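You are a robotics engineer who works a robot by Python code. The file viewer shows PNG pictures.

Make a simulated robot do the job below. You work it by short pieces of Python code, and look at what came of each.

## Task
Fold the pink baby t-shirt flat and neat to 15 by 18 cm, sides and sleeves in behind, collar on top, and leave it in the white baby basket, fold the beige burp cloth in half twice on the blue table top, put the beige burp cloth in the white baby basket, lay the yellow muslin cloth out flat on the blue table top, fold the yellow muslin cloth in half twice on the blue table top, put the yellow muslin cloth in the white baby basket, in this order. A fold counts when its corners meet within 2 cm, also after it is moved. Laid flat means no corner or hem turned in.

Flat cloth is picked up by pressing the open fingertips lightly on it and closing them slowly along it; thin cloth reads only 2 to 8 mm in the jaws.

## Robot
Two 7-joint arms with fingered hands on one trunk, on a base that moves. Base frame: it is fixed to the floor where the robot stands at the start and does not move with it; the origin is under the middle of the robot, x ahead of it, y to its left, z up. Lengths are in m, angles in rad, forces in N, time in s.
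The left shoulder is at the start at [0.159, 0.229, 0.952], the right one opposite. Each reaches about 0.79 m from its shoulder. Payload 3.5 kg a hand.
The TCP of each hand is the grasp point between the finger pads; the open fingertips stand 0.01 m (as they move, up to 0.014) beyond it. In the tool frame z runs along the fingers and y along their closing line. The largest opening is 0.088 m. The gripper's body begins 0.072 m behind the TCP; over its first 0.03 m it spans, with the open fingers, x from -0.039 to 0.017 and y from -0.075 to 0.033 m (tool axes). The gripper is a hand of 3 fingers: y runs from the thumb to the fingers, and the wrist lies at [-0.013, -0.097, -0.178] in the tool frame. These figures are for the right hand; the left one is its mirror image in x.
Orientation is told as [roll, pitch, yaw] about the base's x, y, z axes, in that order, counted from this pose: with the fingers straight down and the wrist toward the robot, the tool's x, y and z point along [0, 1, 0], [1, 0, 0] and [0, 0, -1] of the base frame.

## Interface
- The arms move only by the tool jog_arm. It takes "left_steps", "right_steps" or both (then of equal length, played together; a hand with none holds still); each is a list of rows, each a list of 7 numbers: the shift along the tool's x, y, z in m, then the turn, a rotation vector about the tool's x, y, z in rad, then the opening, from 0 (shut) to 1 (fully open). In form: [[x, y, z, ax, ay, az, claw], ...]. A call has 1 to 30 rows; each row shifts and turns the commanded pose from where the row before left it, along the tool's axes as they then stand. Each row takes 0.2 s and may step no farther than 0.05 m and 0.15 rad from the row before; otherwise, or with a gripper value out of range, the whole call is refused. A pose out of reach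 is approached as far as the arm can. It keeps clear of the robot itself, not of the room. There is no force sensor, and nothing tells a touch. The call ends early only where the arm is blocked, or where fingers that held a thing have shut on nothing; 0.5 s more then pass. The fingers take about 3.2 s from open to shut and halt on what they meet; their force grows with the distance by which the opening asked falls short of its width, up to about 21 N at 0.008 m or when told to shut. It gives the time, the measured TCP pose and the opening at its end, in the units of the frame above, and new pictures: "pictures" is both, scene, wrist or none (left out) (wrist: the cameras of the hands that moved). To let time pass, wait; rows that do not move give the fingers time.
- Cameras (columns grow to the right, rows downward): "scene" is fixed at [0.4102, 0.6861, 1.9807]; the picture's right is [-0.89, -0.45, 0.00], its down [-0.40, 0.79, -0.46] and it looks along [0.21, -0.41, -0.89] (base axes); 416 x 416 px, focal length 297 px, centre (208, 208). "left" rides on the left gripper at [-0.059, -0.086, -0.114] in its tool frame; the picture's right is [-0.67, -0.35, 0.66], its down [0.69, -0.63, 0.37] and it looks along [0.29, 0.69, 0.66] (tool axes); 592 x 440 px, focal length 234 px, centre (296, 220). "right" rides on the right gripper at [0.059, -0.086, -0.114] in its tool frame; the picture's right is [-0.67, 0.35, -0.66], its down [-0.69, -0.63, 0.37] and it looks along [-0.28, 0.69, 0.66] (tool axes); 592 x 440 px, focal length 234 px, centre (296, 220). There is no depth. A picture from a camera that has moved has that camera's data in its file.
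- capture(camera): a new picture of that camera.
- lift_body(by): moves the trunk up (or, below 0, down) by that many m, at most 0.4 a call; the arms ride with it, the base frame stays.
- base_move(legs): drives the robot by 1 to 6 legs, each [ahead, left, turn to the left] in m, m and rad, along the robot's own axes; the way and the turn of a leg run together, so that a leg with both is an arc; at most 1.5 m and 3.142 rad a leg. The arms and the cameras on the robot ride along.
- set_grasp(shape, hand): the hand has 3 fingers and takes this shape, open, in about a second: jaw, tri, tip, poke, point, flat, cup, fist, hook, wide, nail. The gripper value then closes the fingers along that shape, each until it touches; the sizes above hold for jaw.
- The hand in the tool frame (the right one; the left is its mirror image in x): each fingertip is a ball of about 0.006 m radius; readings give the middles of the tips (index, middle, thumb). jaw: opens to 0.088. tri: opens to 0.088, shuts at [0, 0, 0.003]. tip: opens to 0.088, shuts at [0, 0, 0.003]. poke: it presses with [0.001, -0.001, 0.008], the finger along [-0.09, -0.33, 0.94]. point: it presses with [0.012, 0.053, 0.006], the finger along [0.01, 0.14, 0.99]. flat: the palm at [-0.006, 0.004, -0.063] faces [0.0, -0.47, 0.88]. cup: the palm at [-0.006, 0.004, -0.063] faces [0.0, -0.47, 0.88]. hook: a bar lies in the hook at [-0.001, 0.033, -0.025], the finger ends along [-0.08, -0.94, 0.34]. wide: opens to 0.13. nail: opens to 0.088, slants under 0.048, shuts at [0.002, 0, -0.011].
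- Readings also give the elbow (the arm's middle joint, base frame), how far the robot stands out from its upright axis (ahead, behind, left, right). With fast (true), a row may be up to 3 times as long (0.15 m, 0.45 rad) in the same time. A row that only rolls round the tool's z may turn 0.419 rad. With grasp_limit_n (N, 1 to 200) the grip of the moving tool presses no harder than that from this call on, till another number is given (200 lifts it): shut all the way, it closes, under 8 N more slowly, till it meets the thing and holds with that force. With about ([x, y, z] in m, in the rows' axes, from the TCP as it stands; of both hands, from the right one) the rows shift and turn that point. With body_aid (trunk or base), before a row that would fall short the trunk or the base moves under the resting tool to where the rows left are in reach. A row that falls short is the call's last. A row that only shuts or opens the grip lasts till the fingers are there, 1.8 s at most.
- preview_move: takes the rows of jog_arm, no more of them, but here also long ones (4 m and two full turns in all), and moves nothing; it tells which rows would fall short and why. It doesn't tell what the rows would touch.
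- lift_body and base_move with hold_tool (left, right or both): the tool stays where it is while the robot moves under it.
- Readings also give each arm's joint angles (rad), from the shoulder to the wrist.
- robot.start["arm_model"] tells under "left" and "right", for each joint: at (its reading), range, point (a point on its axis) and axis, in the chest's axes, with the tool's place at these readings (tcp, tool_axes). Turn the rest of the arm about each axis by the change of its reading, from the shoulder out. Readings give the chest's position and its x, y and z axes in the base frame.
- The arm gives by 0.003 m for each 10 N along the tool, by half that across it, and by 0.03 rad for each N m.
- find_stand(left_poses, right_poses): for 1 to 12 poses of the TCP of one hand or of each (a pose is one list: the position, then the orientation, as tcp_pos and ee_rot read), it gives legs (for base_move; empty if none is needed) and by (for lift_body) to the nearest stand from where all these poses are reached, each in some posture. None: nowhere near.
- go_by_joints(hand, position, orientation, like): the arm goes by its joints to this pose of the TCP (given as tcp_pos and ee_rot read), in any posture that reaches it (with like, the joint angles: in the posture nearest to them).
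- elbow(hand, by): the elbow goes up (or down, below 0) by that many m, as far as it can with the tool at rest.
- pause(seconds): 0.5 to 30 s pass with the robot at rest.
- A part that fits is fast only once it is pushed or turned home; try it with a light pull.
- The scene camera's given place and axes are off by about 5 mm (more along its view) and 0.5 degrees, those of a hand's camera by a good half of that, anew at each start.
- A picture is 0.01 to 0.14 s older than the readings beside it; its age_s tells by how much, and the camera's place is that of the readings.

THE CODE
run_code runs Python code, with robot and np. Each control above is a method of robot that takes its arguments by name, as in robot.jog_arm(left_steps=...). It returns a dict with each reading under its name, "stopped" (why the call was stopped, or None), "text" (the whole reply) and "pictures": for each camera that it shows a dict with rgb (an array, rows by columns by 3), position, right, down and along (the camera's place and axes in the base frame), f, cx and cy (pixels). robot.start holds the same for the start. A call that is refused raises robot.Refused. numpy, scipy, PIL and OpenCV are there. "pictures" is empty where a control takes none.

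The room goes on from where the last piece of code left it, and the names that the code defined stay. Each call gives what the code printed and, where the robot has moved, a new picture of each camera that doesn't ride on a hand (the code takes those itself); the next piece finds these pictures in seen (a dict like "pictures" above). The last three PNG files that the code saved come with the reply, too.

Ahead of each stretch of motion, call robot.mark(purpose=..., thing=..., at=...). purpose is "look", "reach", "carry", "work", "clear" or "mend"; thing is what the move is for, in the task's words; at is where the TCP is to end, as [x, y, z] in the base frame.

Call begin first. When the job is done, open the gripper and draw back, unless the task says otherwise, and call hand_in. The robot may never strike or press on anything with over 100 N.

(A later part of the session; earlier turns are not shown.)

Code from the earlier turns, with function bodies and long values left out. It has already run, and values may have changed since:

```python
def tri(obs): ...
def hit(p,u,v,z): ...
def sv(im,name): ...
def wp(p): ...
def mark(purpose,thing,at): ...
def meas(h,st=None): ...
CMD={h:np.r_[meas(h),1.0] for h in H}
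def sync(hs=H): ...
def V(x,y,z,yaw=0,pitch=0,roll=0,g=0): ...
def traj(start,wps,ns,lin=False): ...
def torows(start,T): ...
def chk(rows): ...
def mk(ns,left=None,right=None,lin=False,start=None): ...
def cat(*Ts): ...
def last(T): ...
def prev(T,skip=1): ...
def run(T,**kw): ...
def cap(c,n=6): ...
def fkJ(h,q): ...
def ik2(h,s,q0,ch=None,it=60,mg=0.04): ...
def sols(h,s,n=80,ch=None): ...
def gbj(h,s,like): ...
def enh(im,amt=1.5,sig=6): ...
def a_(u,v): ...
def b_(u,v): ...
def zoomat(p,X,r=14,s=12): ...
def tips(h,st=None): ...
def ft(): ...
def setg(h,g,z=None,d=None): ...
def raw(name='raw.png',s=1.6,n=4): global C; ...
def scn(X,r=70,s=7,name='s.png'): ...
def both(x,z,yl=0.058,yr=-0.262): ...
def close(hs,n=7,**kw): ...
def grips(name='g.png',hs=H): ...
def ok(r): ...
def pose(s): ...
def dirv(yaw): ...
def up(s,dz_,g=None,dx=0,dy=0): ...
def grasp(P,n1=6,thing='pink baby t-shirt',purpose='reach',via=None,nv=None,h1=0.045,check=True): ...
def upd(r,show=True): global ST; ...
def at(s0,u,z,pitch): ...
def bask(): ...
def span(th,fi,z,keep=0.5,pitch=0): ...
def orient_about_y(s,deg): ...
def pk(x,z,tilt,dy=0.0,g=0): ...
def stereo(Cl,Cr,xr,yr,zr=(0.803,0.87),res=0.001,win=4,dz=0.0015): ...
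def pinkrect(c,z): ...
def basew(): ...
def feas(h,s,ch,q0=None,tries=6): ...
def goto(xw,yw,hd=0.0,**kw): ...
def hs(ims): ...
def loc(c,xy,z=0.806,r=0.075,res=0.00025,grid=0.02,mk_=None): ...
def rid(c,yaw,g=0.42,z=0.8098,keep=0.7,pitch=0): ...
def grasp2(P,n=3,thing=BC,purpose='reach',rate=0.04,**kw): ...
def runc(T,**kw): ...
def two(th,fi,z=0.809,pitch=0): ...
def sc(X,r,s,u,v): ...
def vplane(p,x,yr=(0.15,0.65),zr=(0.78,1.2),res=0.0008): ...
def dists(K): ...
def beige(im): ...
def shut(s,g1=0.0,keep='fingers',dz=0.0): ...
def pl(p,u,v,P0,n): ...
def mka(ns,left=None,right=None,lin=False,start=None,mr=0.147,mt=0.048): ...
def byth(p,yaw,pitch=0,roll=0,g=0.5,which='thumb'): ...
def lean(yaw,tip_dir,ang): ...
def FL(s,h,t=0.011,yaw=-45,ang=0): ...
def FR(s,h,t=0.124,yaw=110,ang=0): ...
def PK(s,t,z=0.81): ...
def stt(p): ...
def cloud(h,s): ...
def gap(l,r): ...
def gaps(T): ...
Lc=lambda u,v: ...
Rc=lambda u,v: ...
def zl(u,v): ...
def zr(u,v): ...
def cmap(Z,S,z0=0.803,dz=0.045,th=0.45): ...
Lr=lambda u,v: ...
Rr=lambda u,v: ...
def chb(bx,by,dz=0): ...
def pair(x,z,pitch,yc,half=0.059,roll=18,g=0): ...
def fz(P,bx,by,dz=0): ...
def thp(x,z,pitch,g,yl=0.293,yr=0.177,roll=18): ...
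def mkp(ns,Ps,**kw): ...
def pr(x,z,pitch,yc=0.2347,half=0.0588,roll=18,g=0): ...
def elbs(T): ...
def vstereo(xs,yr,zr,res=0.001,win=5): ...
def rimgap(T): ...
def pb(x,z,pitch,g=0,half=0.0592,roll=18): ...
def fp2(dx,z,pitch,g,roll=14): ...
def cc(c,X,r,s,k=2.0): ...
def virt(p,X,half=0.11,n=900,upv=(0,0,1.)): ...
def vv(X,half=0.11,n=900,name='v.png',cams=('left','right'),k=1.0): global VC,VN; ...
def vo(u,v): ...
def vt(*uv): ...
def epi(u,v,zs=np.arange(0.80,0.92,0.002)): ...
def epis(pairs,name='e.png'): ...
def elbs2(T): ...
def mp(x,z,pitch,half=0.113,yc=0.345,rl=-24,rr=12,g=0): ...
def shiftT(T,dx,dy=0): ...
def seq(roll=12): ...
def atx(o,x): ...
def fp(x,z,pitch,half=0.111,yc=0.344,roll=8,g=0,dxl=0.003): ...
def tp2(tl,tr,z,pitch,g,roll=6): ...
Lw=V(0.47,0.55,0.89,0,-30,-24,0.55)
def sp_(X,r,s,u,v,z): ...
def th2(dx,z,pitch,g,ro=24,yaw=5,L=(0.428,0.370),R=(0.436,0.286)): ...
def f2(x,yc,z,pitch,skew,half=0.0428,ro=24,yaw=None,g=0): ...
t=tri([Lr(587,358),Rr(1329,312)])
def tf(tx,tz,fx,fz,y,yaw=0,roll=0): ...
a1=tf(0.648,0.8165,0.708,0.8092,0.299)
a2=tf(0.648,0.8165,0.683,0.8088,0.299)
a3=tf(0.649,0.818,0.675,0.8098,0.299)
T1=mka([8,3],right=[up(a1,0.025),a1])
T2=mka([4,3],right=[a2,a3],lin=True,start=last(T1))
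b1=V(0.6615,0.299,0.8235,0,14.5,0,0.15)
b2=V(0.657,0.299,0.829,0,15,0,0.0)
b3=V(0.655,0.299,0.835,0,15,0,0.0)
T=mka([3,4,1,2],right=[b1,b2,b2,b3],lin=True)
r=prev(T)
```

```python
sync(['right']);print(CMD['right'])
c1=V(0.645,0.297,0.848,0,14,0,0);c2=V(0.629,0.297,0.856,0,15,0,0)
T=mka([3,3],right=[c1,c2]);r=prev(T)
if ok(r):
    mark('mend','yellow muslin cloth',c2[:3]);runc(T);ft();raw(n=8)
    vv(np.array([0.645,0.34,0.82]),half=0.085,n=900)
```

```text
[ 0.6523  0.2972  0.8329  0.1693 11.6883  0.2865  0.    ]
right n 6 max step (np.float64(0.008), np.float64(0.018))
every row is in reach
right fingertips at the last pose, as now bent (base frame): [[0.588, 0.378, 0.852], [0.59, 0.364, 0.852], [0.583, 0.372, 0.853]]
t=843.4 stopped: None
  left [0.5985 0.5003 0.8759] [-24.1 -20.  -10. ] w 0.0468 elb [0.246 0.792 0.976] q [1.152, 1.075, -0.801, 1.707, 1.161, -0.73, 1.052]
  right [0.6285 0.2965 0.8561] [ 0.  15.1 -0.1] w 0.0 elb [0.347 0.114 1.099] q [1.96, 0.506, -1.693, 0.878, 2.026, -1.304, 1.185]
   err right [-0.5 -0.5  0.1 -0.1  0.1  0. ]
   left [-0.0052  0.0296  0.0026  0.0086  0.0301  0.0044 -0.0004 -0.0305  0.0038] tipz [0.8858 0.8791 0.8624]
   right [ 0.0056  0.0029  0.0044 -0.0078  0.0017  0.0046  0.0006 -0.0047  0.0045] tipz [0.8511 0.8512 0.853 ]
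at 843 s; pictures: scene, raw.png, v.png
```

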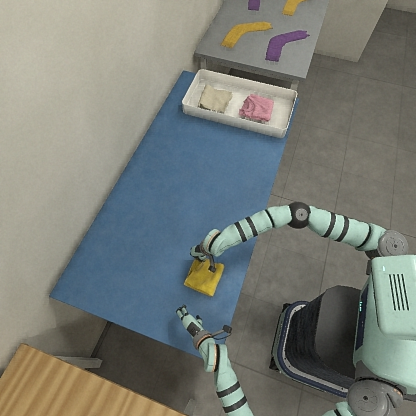

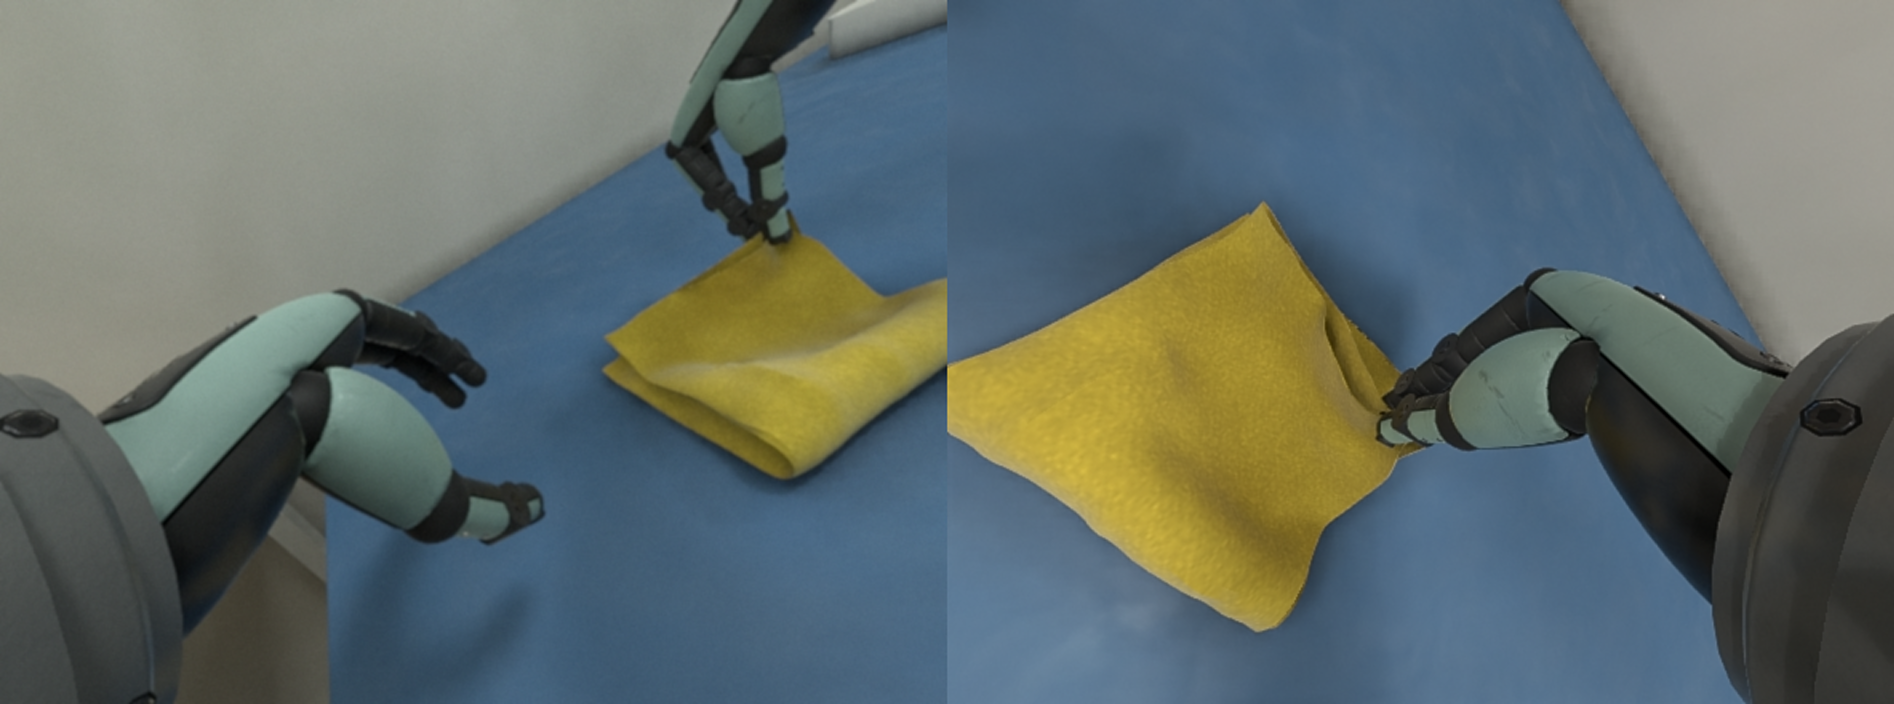

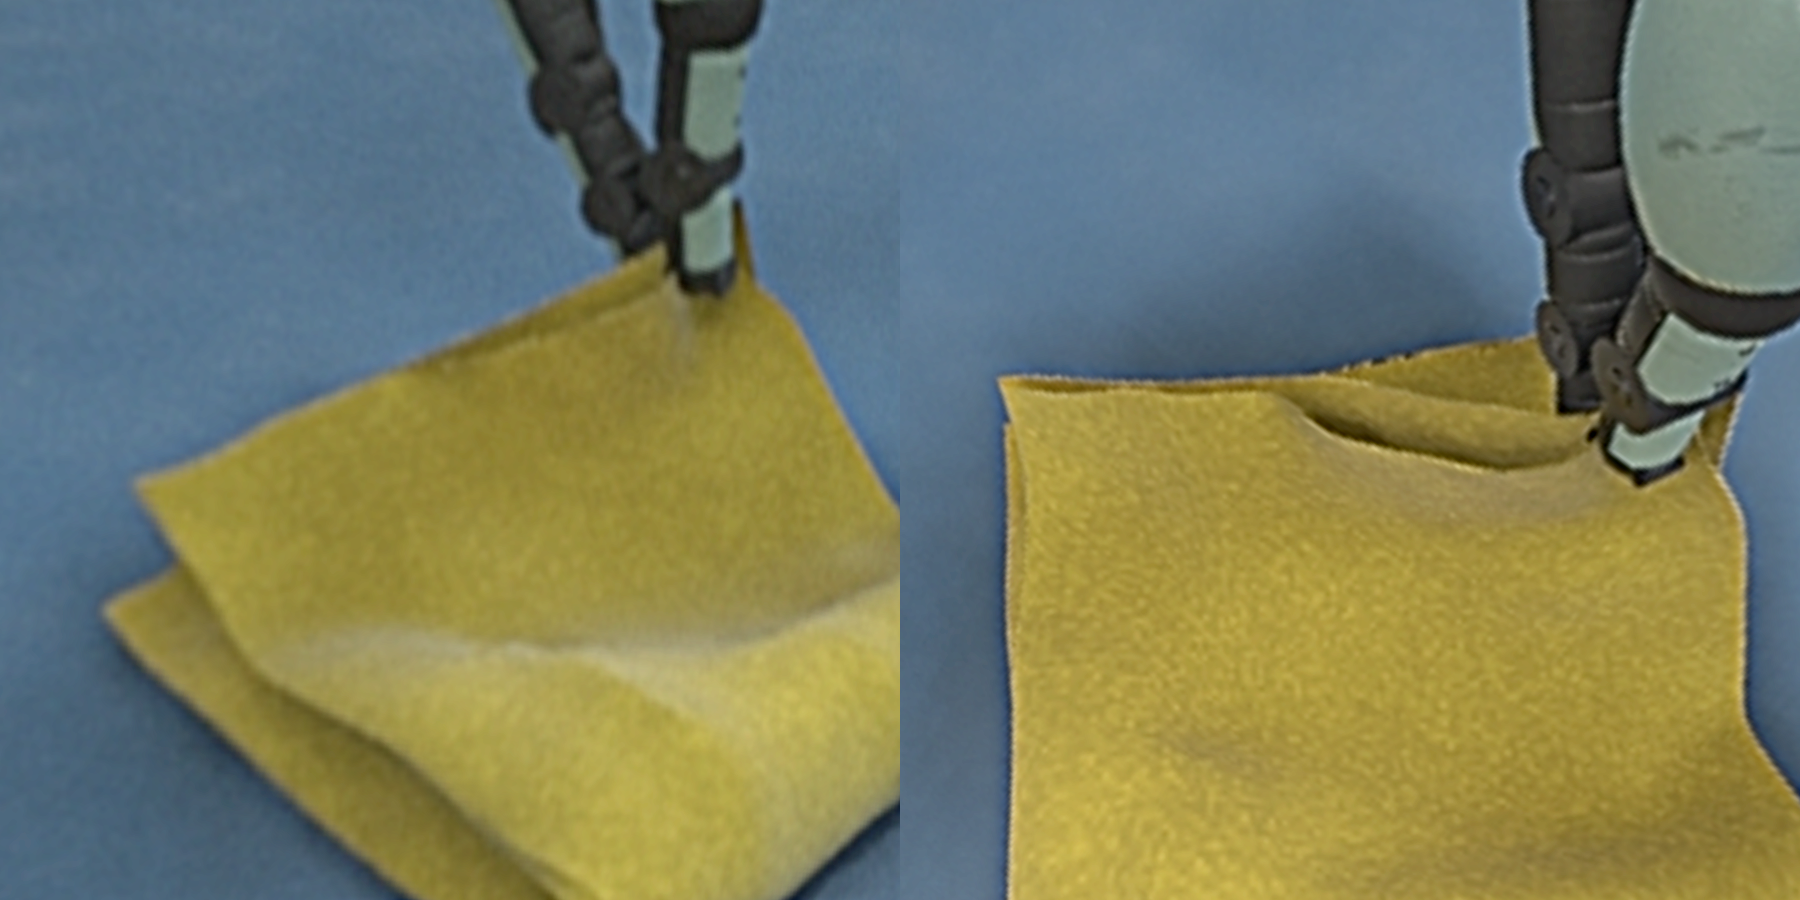

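```python
print('top crease end',end=' ');vt(134,483,999,378)
print('low crease end',end=' ');vt(102,611,1005,424)
for z in (0.807,0.811,0.815): print(z,[hit(*vo(*uv),z).round(4) for uv in [(1330,372),(1420,353),(1530,337)]])
print('L3 tip',end=' ');vt(738,200,1745,375)
a=loc('left',(0.61,0.345),z=0.81,r=0.10,res=0.00025,grid=0.02)
b=loc('right',(0.61,0.345),z=0.81,r=0.10,res=0.00025,grid=0.02)
sv(hs([a,b]),'l.png');scn([0.61,0.345,0.803],r=35,s=12)
```

```text
top crease end [0.6657 0.3985 0.8316] [0.0025, 0.0025]
low crease end [0.67   0.4055 0.8059] [0.0023, 0.0023]
0.807 [array([0.6686, 0.339 , 0.807 ]), array([0.6688, 0.3194, 0.807 ]), array([0.6673, 0.2954, 0.807 ])]
0.811 [array([0.6666, 0.3393, 0.811 ]), array([0.6668, 0.3202, 0.811 ]), array([0.6653, 0.2968, 0.811 ])]
0.815 [array([0.6645, 0.3397, 0.815 ]), array([0.6647, 0.3209, 0.815 ]), array([0.6633, 0.2981, 0.815 ])]
L3 tip [0.6264 0.2823 0.8591] [0.0016, 0.0016]
at 843 s; pictures: l.png, s.png
```

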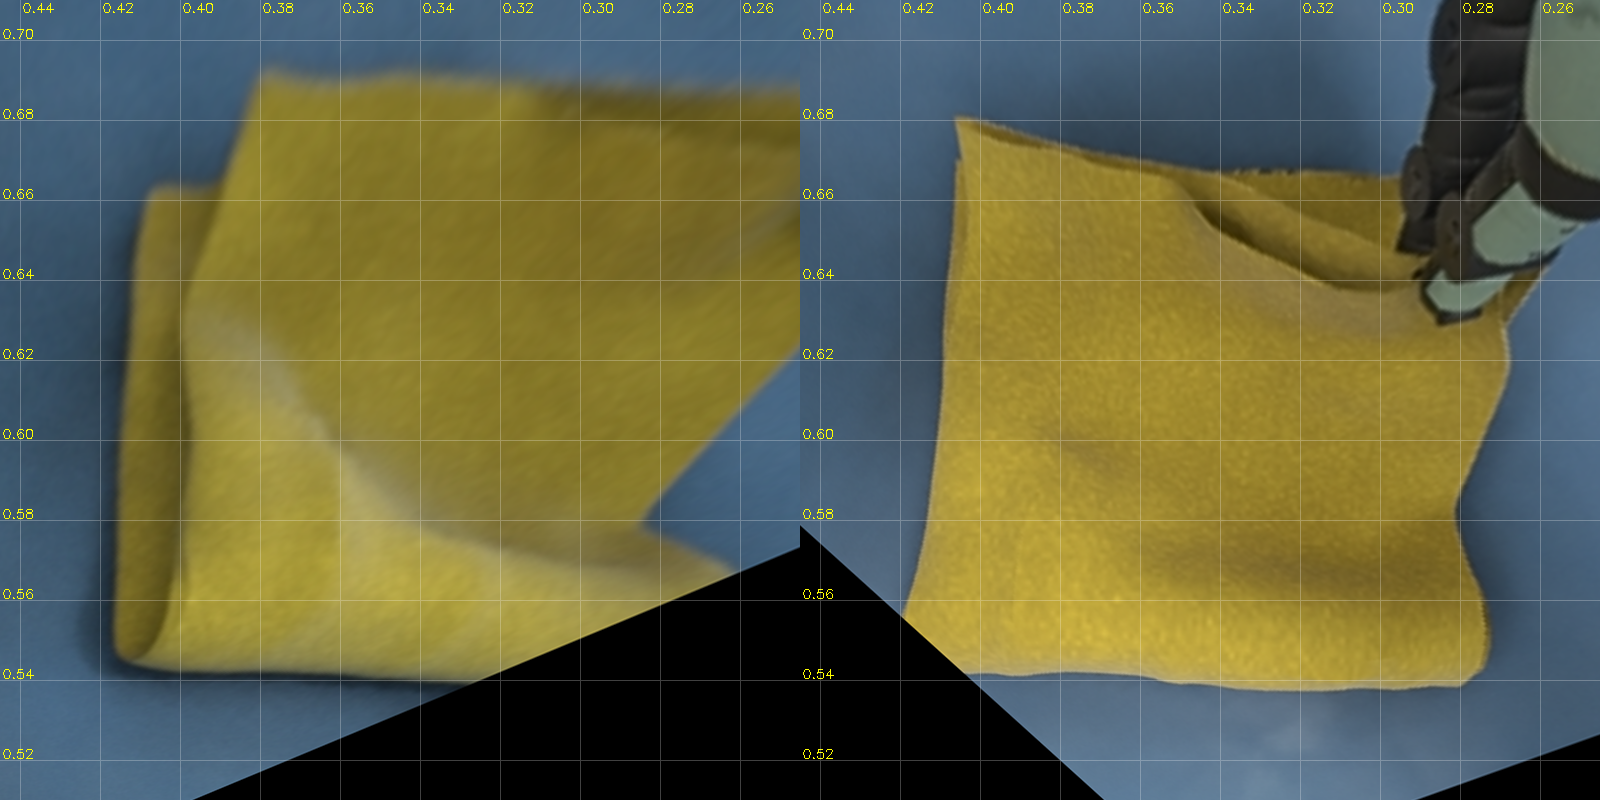

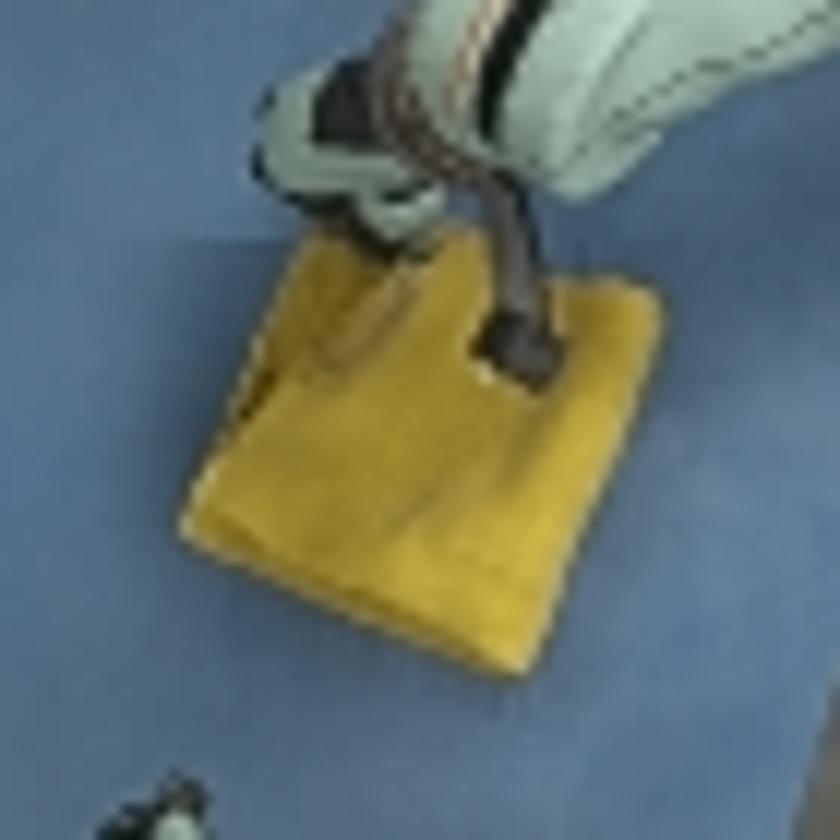

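```python
d1=V(0.643,0.2965,0.832,0,16,0,0)
d2=byth([0.637,0.2965,0.832],0,9,0,0.2);d3=byth([0.637,0.2965,0.835],0,2,0,0.42)
T=mka([5,4,4],right=[d1,d2,d3],lin=True);r=prev(T)
if ok(r):
    mark('mend','yellow muslin cloth',d1[:3]);runc(T);ft();raw(n=8)
    vv(np.array([0.645,0.34,0.82]),half=0.085,n=900)
    b=loc('right',(0.64,0.33),z=0.815,r=0.10,res=0.00025,grid=0.02);sv(b,'l.png')
```

```text
right n 13 max step (np.float64(0.006), np.float64(0.031))
every row is in reach
right fingertips at the last pose, as now bent (base frame): [[0.622, 0.382, 0.833], [0.623, 0.368, 0.833], [0.616, 0.376, 0.833]]
t=846.4 stopped: None
  left [0.5985 0.5002 0.8759] [-24.1 -20.  -10.1] w 0.0468 elb [0.246 0.792 0.976] q [1.152, 1.075, -0.801, 1.707, 1.161, -0.73, 1.052]
  right [0.6612 0.2964 0.8367] [-0.1  2.2 -0.1] w 0.0357 elb [0.347 0.11  1.092] q [1.941, 0.511, -1.775, 0.953, 1.719, -1.044, 1.304]
   err right [-0.4 -0.1  0.1 -0.1  0.2 -0.1]
   left [-0.0052  0.0296  0.0026  0.0086  0.0301  0.0044 -0.0004 -0.0305  0.0038] tipz [0.8858 0.8791 0.8624]
   right [ 0.0052  0.0241  0.0029 -0.0096  0.0242  0.0027  0.     -0.0253  0.0022] tipz [0.8329 0.8331 0.8355]
at 846 s; pictures: scene, raw.png, v.png, l.png
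```

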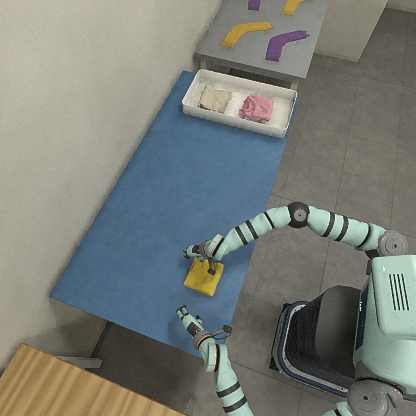

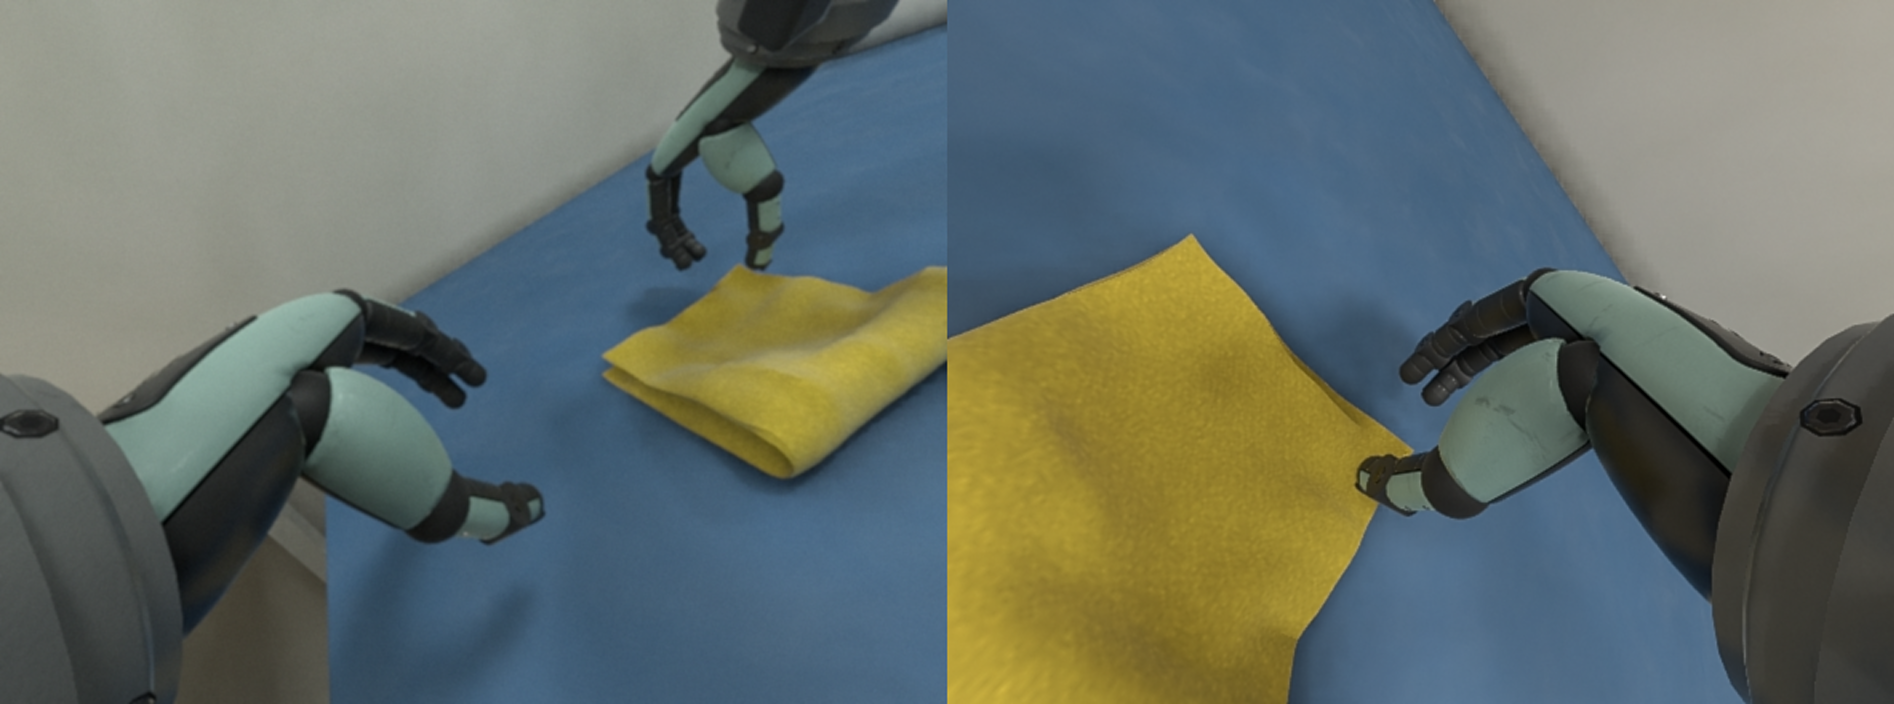

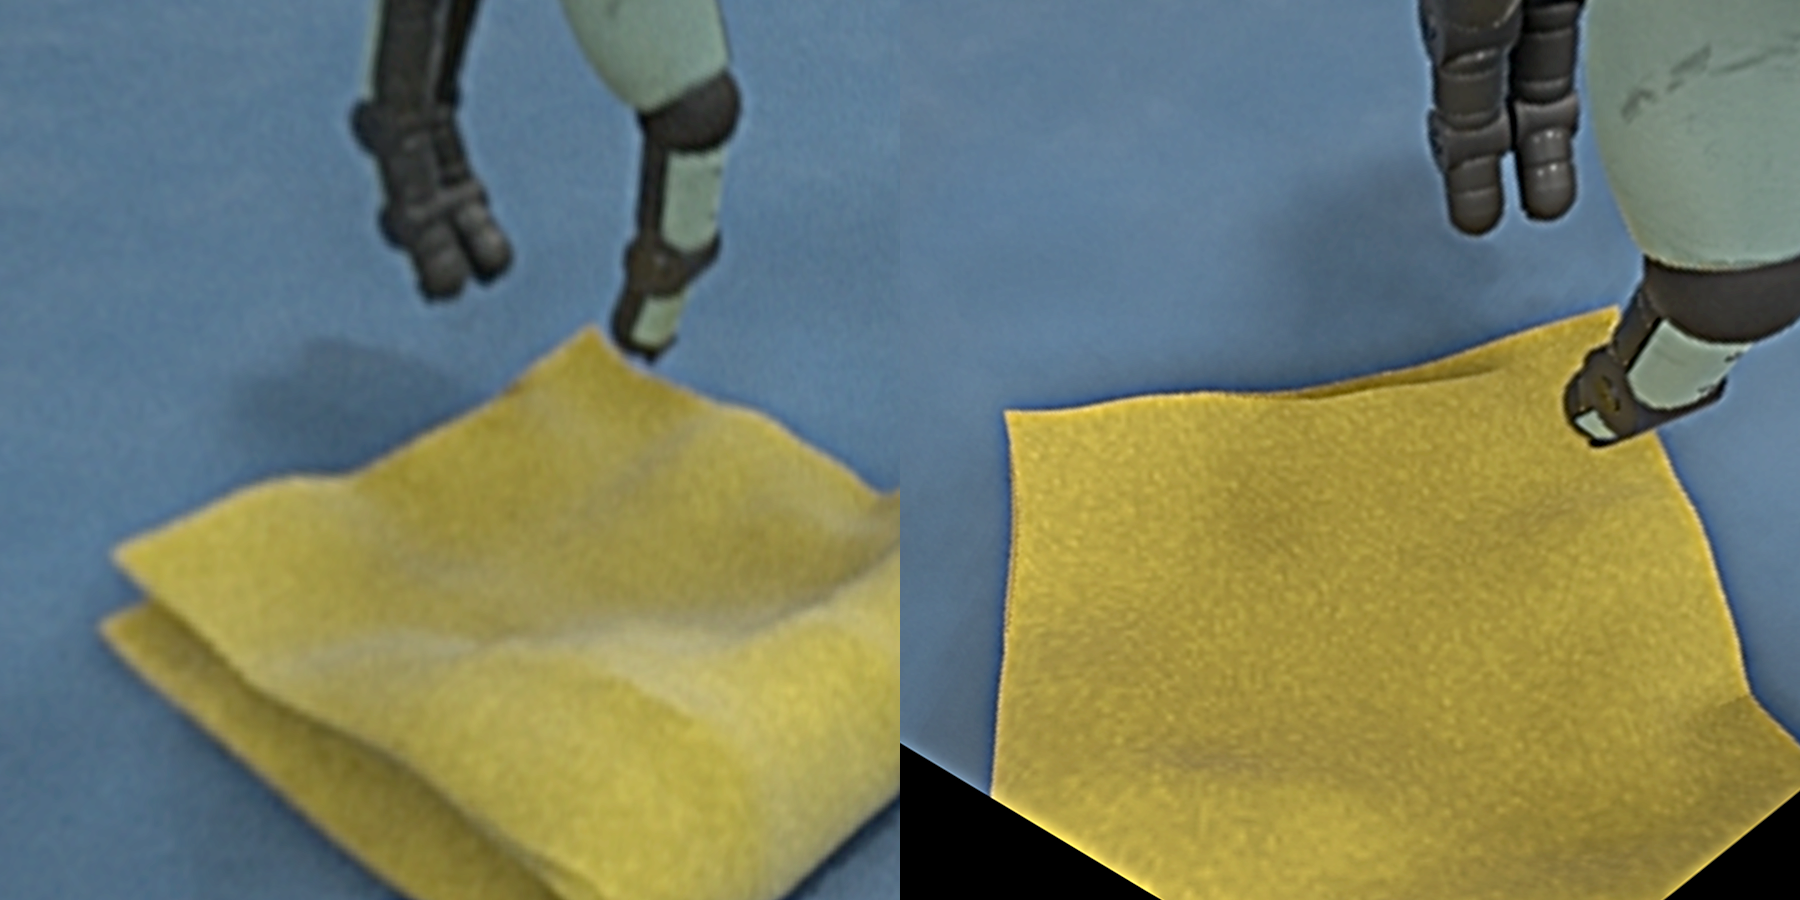

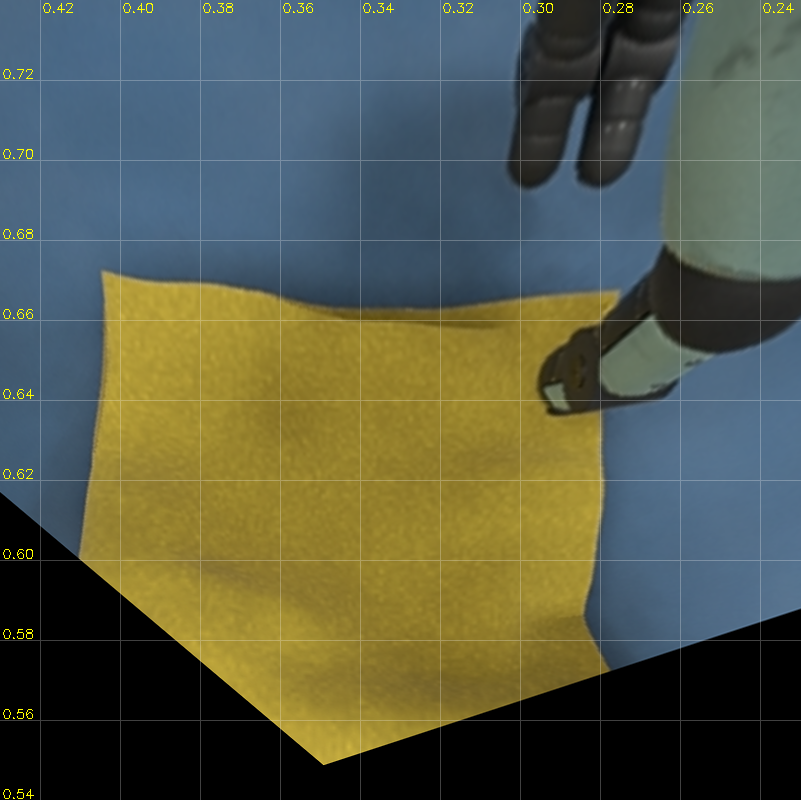

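```python
for z in (0.82,0.825,0.83): print(hit(*vo(592,327),z))
e1=byth([0.653,0.290,0.834],0,0,0,0.42);e2=byth([0.654,0.289,0.8115],0,-3,0,0.42)
T=mka([2,4,3],right=[e1,e2,e2],lin=True)
Bv=V(0.635,0.262,0.868,52,-22,12,0.7)
T2=mka([3,7],right=[up(e2,0.03),Bv],start=last(T))
r=prev(cat(T,T2))
if ok(r):
    mark('work','yellow muslin cloth',e2[:3]);run(T);ft()
    mark('clear','yellow muslin cloth',Bv[:3]);run(T2);upd(robot.pause(seconds=1.5));raw(n=8)
    vv(np.array([0.662,0.284,0.815]),half=0.03,n=900,cams=('left','right'),name='v.png')
```

```text
[0.659  0.2811 0.82  ]
[0.6528 0.2891 0.825 ]
[0.6465 0.297  0.83  ]
right n 23 max step (np.float64(0.014), np.float64(0.14))
every row is in reach
right fingertips at the last pose, as now bent (base frame): [[0.605, 0.361, 0.875], [0.619, 0.354, 0.872], [0.587, 0.319, 0.857]]
t=848.2 stopped: None
  left [0.5985 0.5002 0.8759] [-24.1 -20.  -10.1] w 0.0468 elb [0.246 0.792 0.976] q [1.152, 1.075, -0.801, 1.707, 1.161, -0.73, 1.054]
  right [0.6781 0.2887 0.8153] [-0.  -2.6  0.1] w 0.0363 elb [0.348 0.112 1.08 ] q [1.913, 0.496, -1.845, 0.932, 1.592, -0.906, 1.349]
   err right [-0.3 -0.3  0.   0.1  0.4 -0. ]
   left [-0.0052  0.0296  0.0026  0.0086  0.0301  0.0044 -0.0004 -0.0305  0.0038] tipz [0.8858 0.8791 0.8624]
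   right [ 0.0052  0.0241  0.0029 -0.0091  0.0255  0.0034  0.     -0.0253  0.0022] tipz [0.8135 0.8131 0.812 ]
t=851.9 stopped: None
  left [0.5985 0.4997 0.876 ] [-24.1 -20.  -10.1] w 0.0468 elb [0.246 0.792 0.976] q [1.152, 1.073, -0.801, 1.707, 1.161, -0.73, 1.052]
  right [0.6351 0.2619 0.8685] [ 11.9 -21.7  52.1] w 0.0601 elb [ 0.316 -0.016  1.006] q [1.477, 0.826, -1.065, 1.091, 2.361, -0.84, -0.459]
   err right [ 0.1 -0.1  0.5  0.1  0.3 -0.1]
t=853.4 stopped: None
  left [0.5985 0.4997 0.876 ] [-24.1 -20.  -10.1] w 0.0468 elb [0.246 0.792 0.976] q [1.152, 1.073, -0.801, 1.707, 1.161, -0.73, 1.052]
  right [0.6351 0.2619 0.8684] [ 11.9 -21.7  52.1] w 0.0601 elb [ 0.316 -0.016  1.006] q [1.477, 0.826, -1.066, 1.091, 2.361, -0.84, -0.457]
at 853 s; pictures: scene, raw.png, v.png
```

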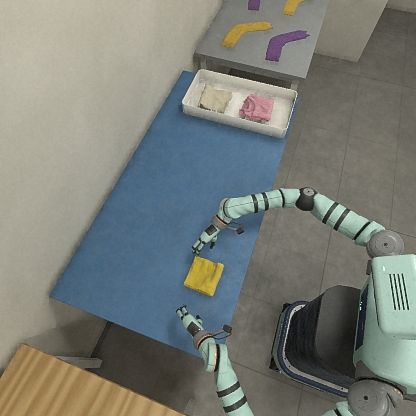

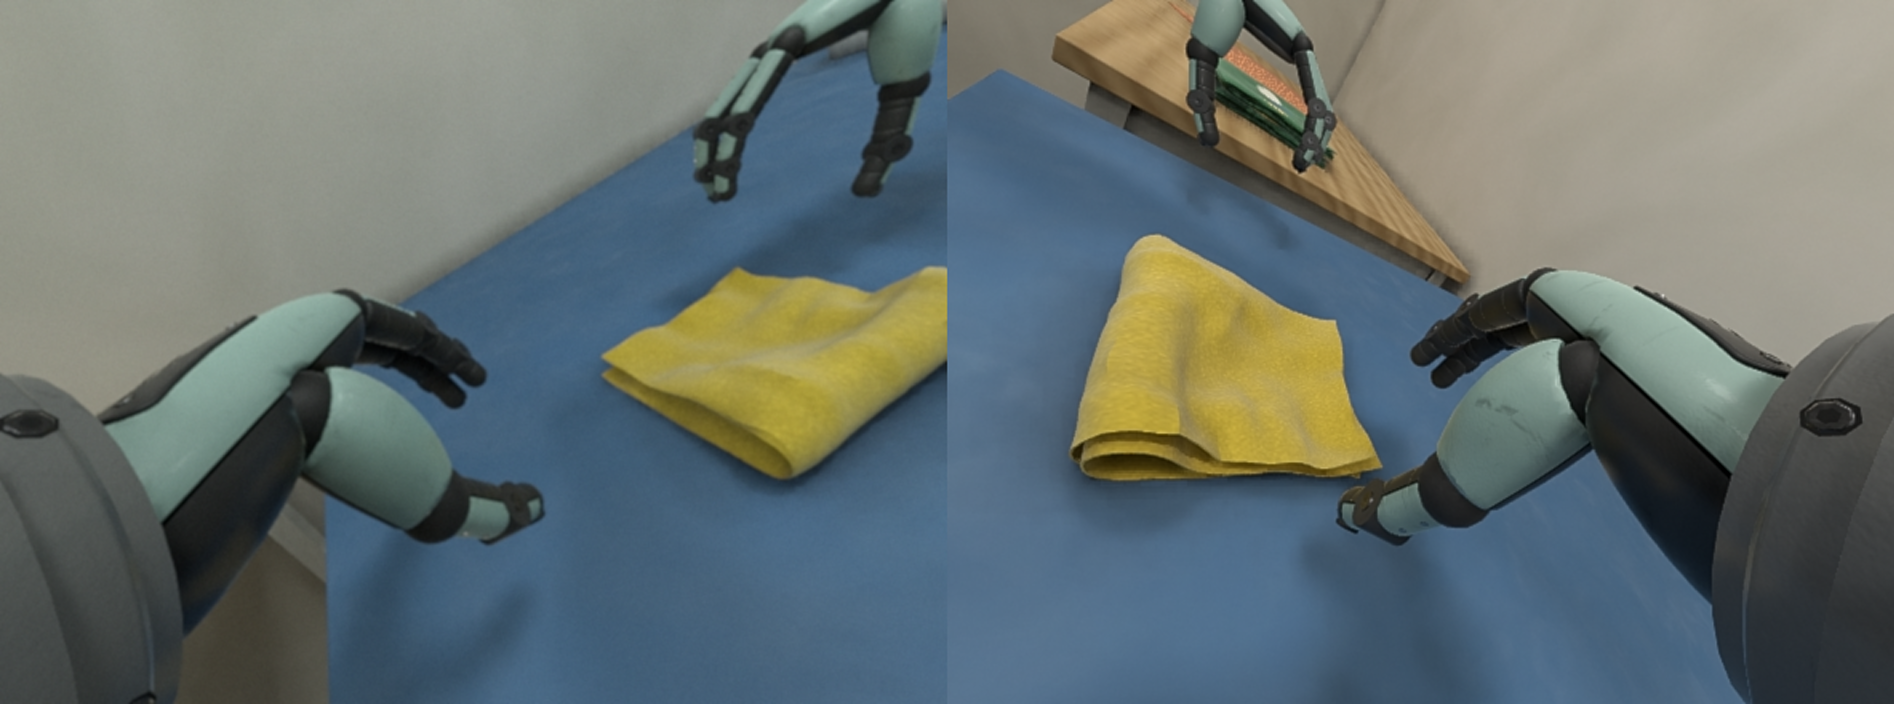

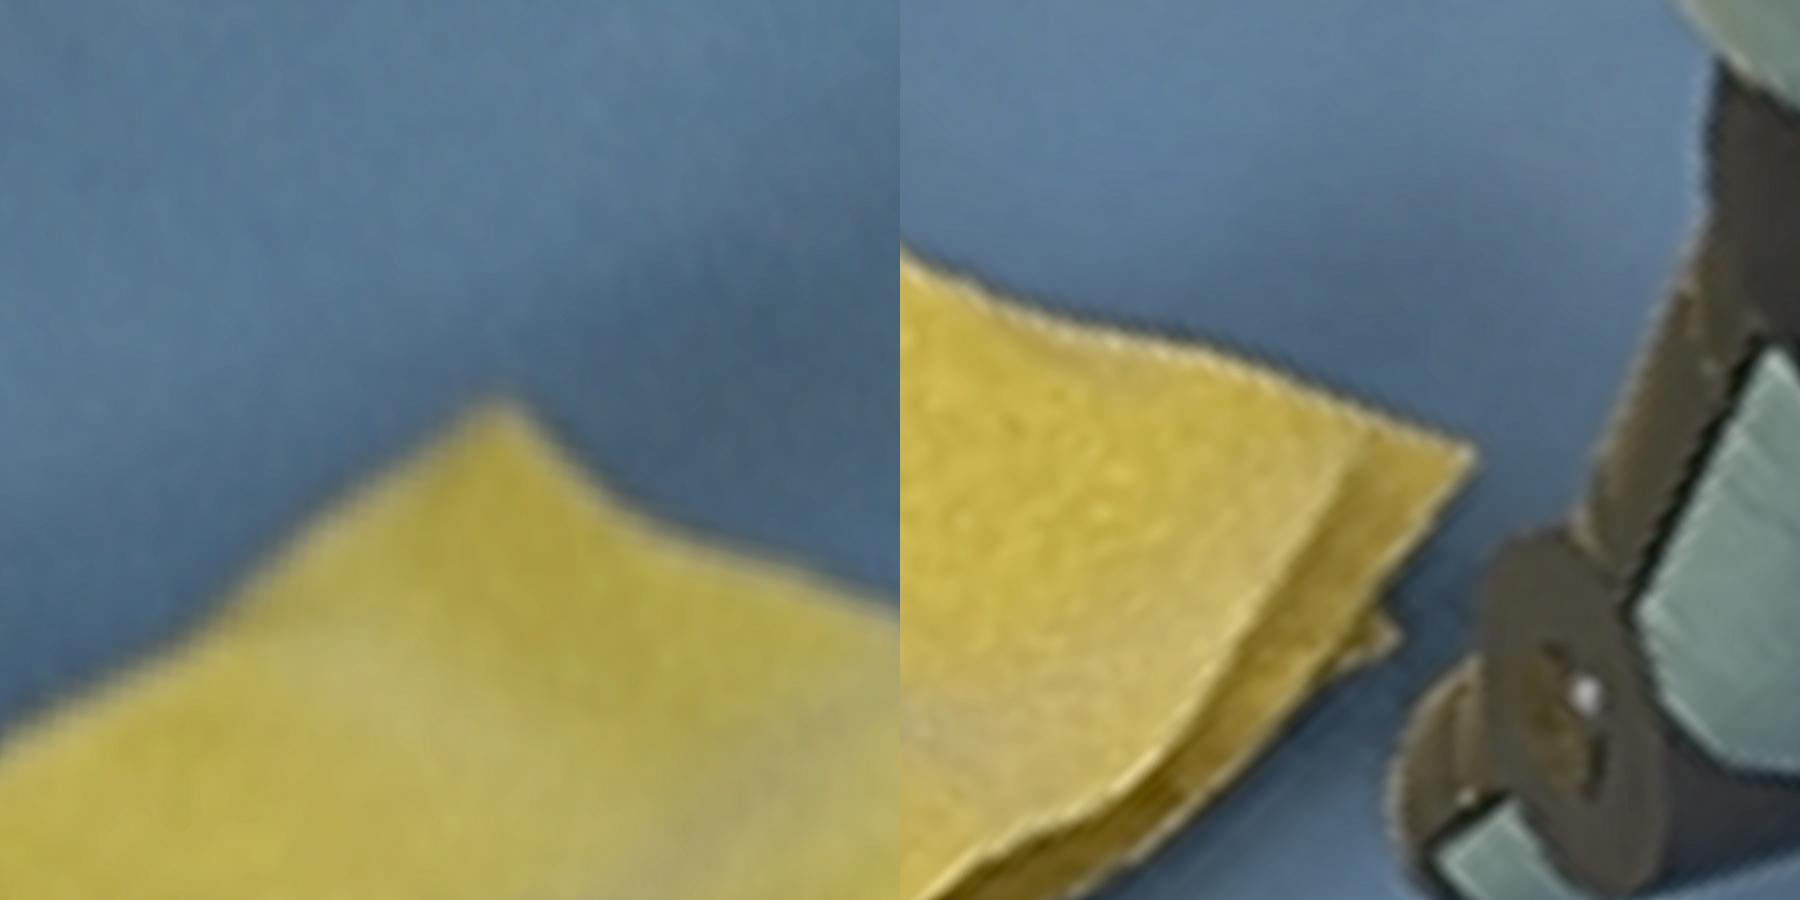

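```python
L3=vt(505,398,1478,455)
L4=hit(*vo(1368,430),L3[2]+0.002);L1=hit(*vo(1402,635),0.806)
print(L4,L1,np.linalg.norm(L4-L1),np.linalg.norm(L3-L1))
t,e=tri([Lr(601,357),Rr(1336,321)]);lo=hit(*Lr(600,376),0.806);tl_=hit(*Lr(601,357),t[2]);print(t,e,lo,np.linalg.norm(tl_-lo))
print('crease2 ends',hit(*Lr(786,478),0.806),hit(*Rr(1095,479),0.806),hit(*Rr(1070,455),0.818))
scn([0.61,0.345,0.803],r=35,s=12)
```

```text
[0.6646 0.2758 0.8158] [0.001, 0.001]
[0.6617 0.2823 0.8178] [0.6574 0.2762 0.806 ] 0.013955241980326848 0.012134481836129777
[0.6688 0.4015 0.8167] [0.0016, 0.0016] [0.6636 0.4093 0.806 ] 0.013035298853072308
crease2 ends [0.5477 0.411  0.806 ] [0.5476 0.276  0.806 ] [0.5391 0.2769 0.818 ]
at 853 s; pictures: s.png
```

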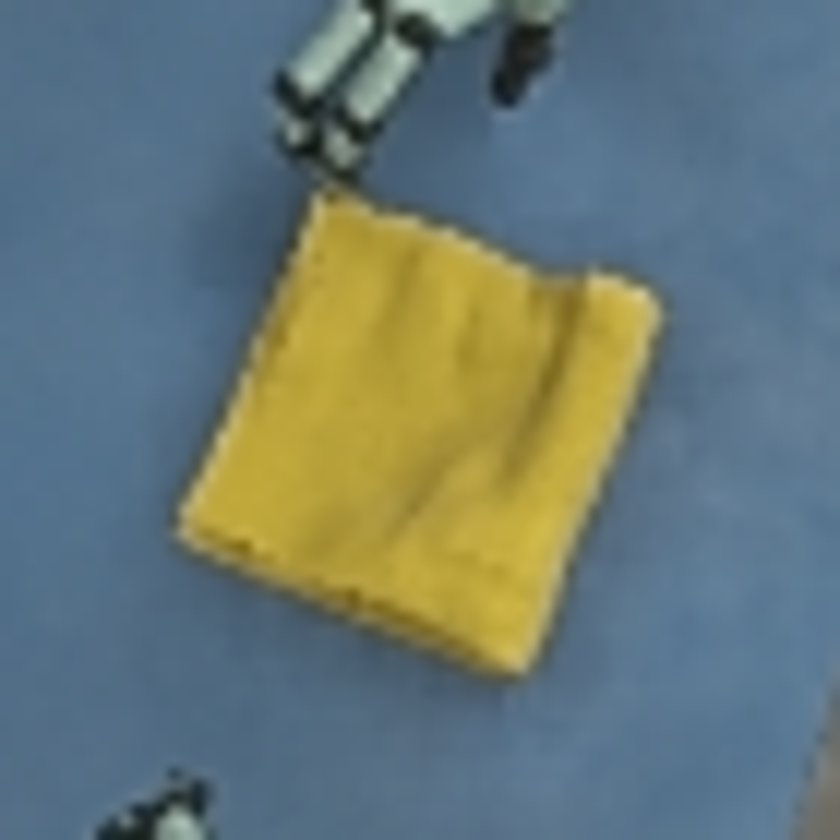

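```python
y0=80
c0=V(0.616,0.356,0.810,y0,0.5,0,0.7)
c1=V(0.565,0.338,0.810,y0-90,0.5,0,0.7)
c2=V(0.494,0.335,0.810,y0-90,0.5,0,0.7)
Ta=mka([6,3],left=[Lw,Lw],right=[up(c0,0.042),c0])
Tb=mka([1,16,6],left=[Lw,Lw,Lw],right=[c0,c1,c2],start=last(Ta),lin=True)
T=cat(Ta,Tb);gaps(T);elbs2(T);r=prev(T)
if ok(r):
    mark('reach','yellow muslin cloth',c0[:3]);run(Ta);ft()
    mark('work','yellow muslin cloth',c2[:3]);run({'right':Tb['right']});raw(n=6);ft()
    a=loc('left',(0.49,0.345),z=0.81,r=0.11,res=0.0003,grid=0.02)
    b=loc('right',(0.49,0.345),z=0.81,r=0.11,res=0.0003,grid=0.02)
    sv(hs([a,b]),'l.png');scn([0.49,0.345,0.803],r=35,s=12)
```

```text
min gap 0.109 at row 26
{'left': ([0.13, 0.86, 0.96], 0.0002, [0.58, 1.29, -0.41, 2.32, 0.58, -0.9, 1.66]), 'right': ([0.32, -0.0, 1.01], 0.0003, [2.19, 0.54, -2.03, 1.73, 1.51, -1.22, 2.36])}
left n 33 max step (np.float64(0.03), np.float64(0.053))
right n 33 max step (np.float64(0.021), np.float64(0.134))
every row is in reach
left fingertips at the last pose, as now bent (base frame): [[0.424, 0.601, 0.905], [0.426, 0.614, 0.899], [0.373, 0.599, 0.873]]
right fingertips at the last pose, as now bent (base frame): [[0.487, 0.396, 0.807], [0.485, 0.381, 0.807], [0.413, 0.395, 0.808]]
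t=856.0 stopped: None
  left [0.4682 0.5505 0.8907] [-24.  -30.2  -0.2] w 0.0468 elb [0.126 0.86  0.961] q [0.562, 1.3, -0.398, 2.339, 0.574, -0.895, 1.66]
  right [0.6188 0.3572 0.8115] [ 0.1  0.2 79.9] w 0.0601 elb [0.342 0.16  1.02 ] q [1.714, 0.278, -1.145, 0.387, 2.334, -1.351, -0.705]
   err left [-1.8  0.5  0.7 -0.2 -0.2 -0. ]
   err right [ 2.8  1.2  1.5 -0.1 -0.3  0.1]
   left [-0.0052  0.0296  0.0026  0.0086  0.0301  0.0044 -0.0004 -0.0305  0.0038] tipz [0.9054 0.8993 0.8725]
   right [ 0.0054  0.0365  0.0035 -0.0091  0.0361  0.0032  0.0003 -0.0367  0.0023] tipz [0.8079 0.8081 0.8093]
t=861.1 stopped: None
  left [0.4683 0.5506 0.8907] [-24.1 -30.2  -0.2] w 0.0468 elb [0.125 0.859 0.961] q [0.56, 1.297, -0.401, 2.335, 0.571, -0.894, 1.656]
  right [0.4934 0.3349 0.8116] [-0.4  0.3 -9.6] w 0.0609 elb [0.329 0.124 1.173] q [2.22, 0.531, -2.063, 1.747, 1.513, -1.192, 2.374]
   err right [-0.6 -0.1  1.6  0.4 -0.2 -0.4]
   left [-0.0052  0.0296  0.0026  0.0086  0.0301  0.0044 -0.0004 -0.0305  0.0038] tipz [0.9054 0.8993 0.8725]
   right [ 0.0054  0.0365  0.0035 -0.0089  0.0372  0.0028 -0.0001 -0.0381  0.0023] tipz [0.8079 0.8087 0.8095]
at 861 s; pictures: scene, raw.png, l.png, s.png
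```

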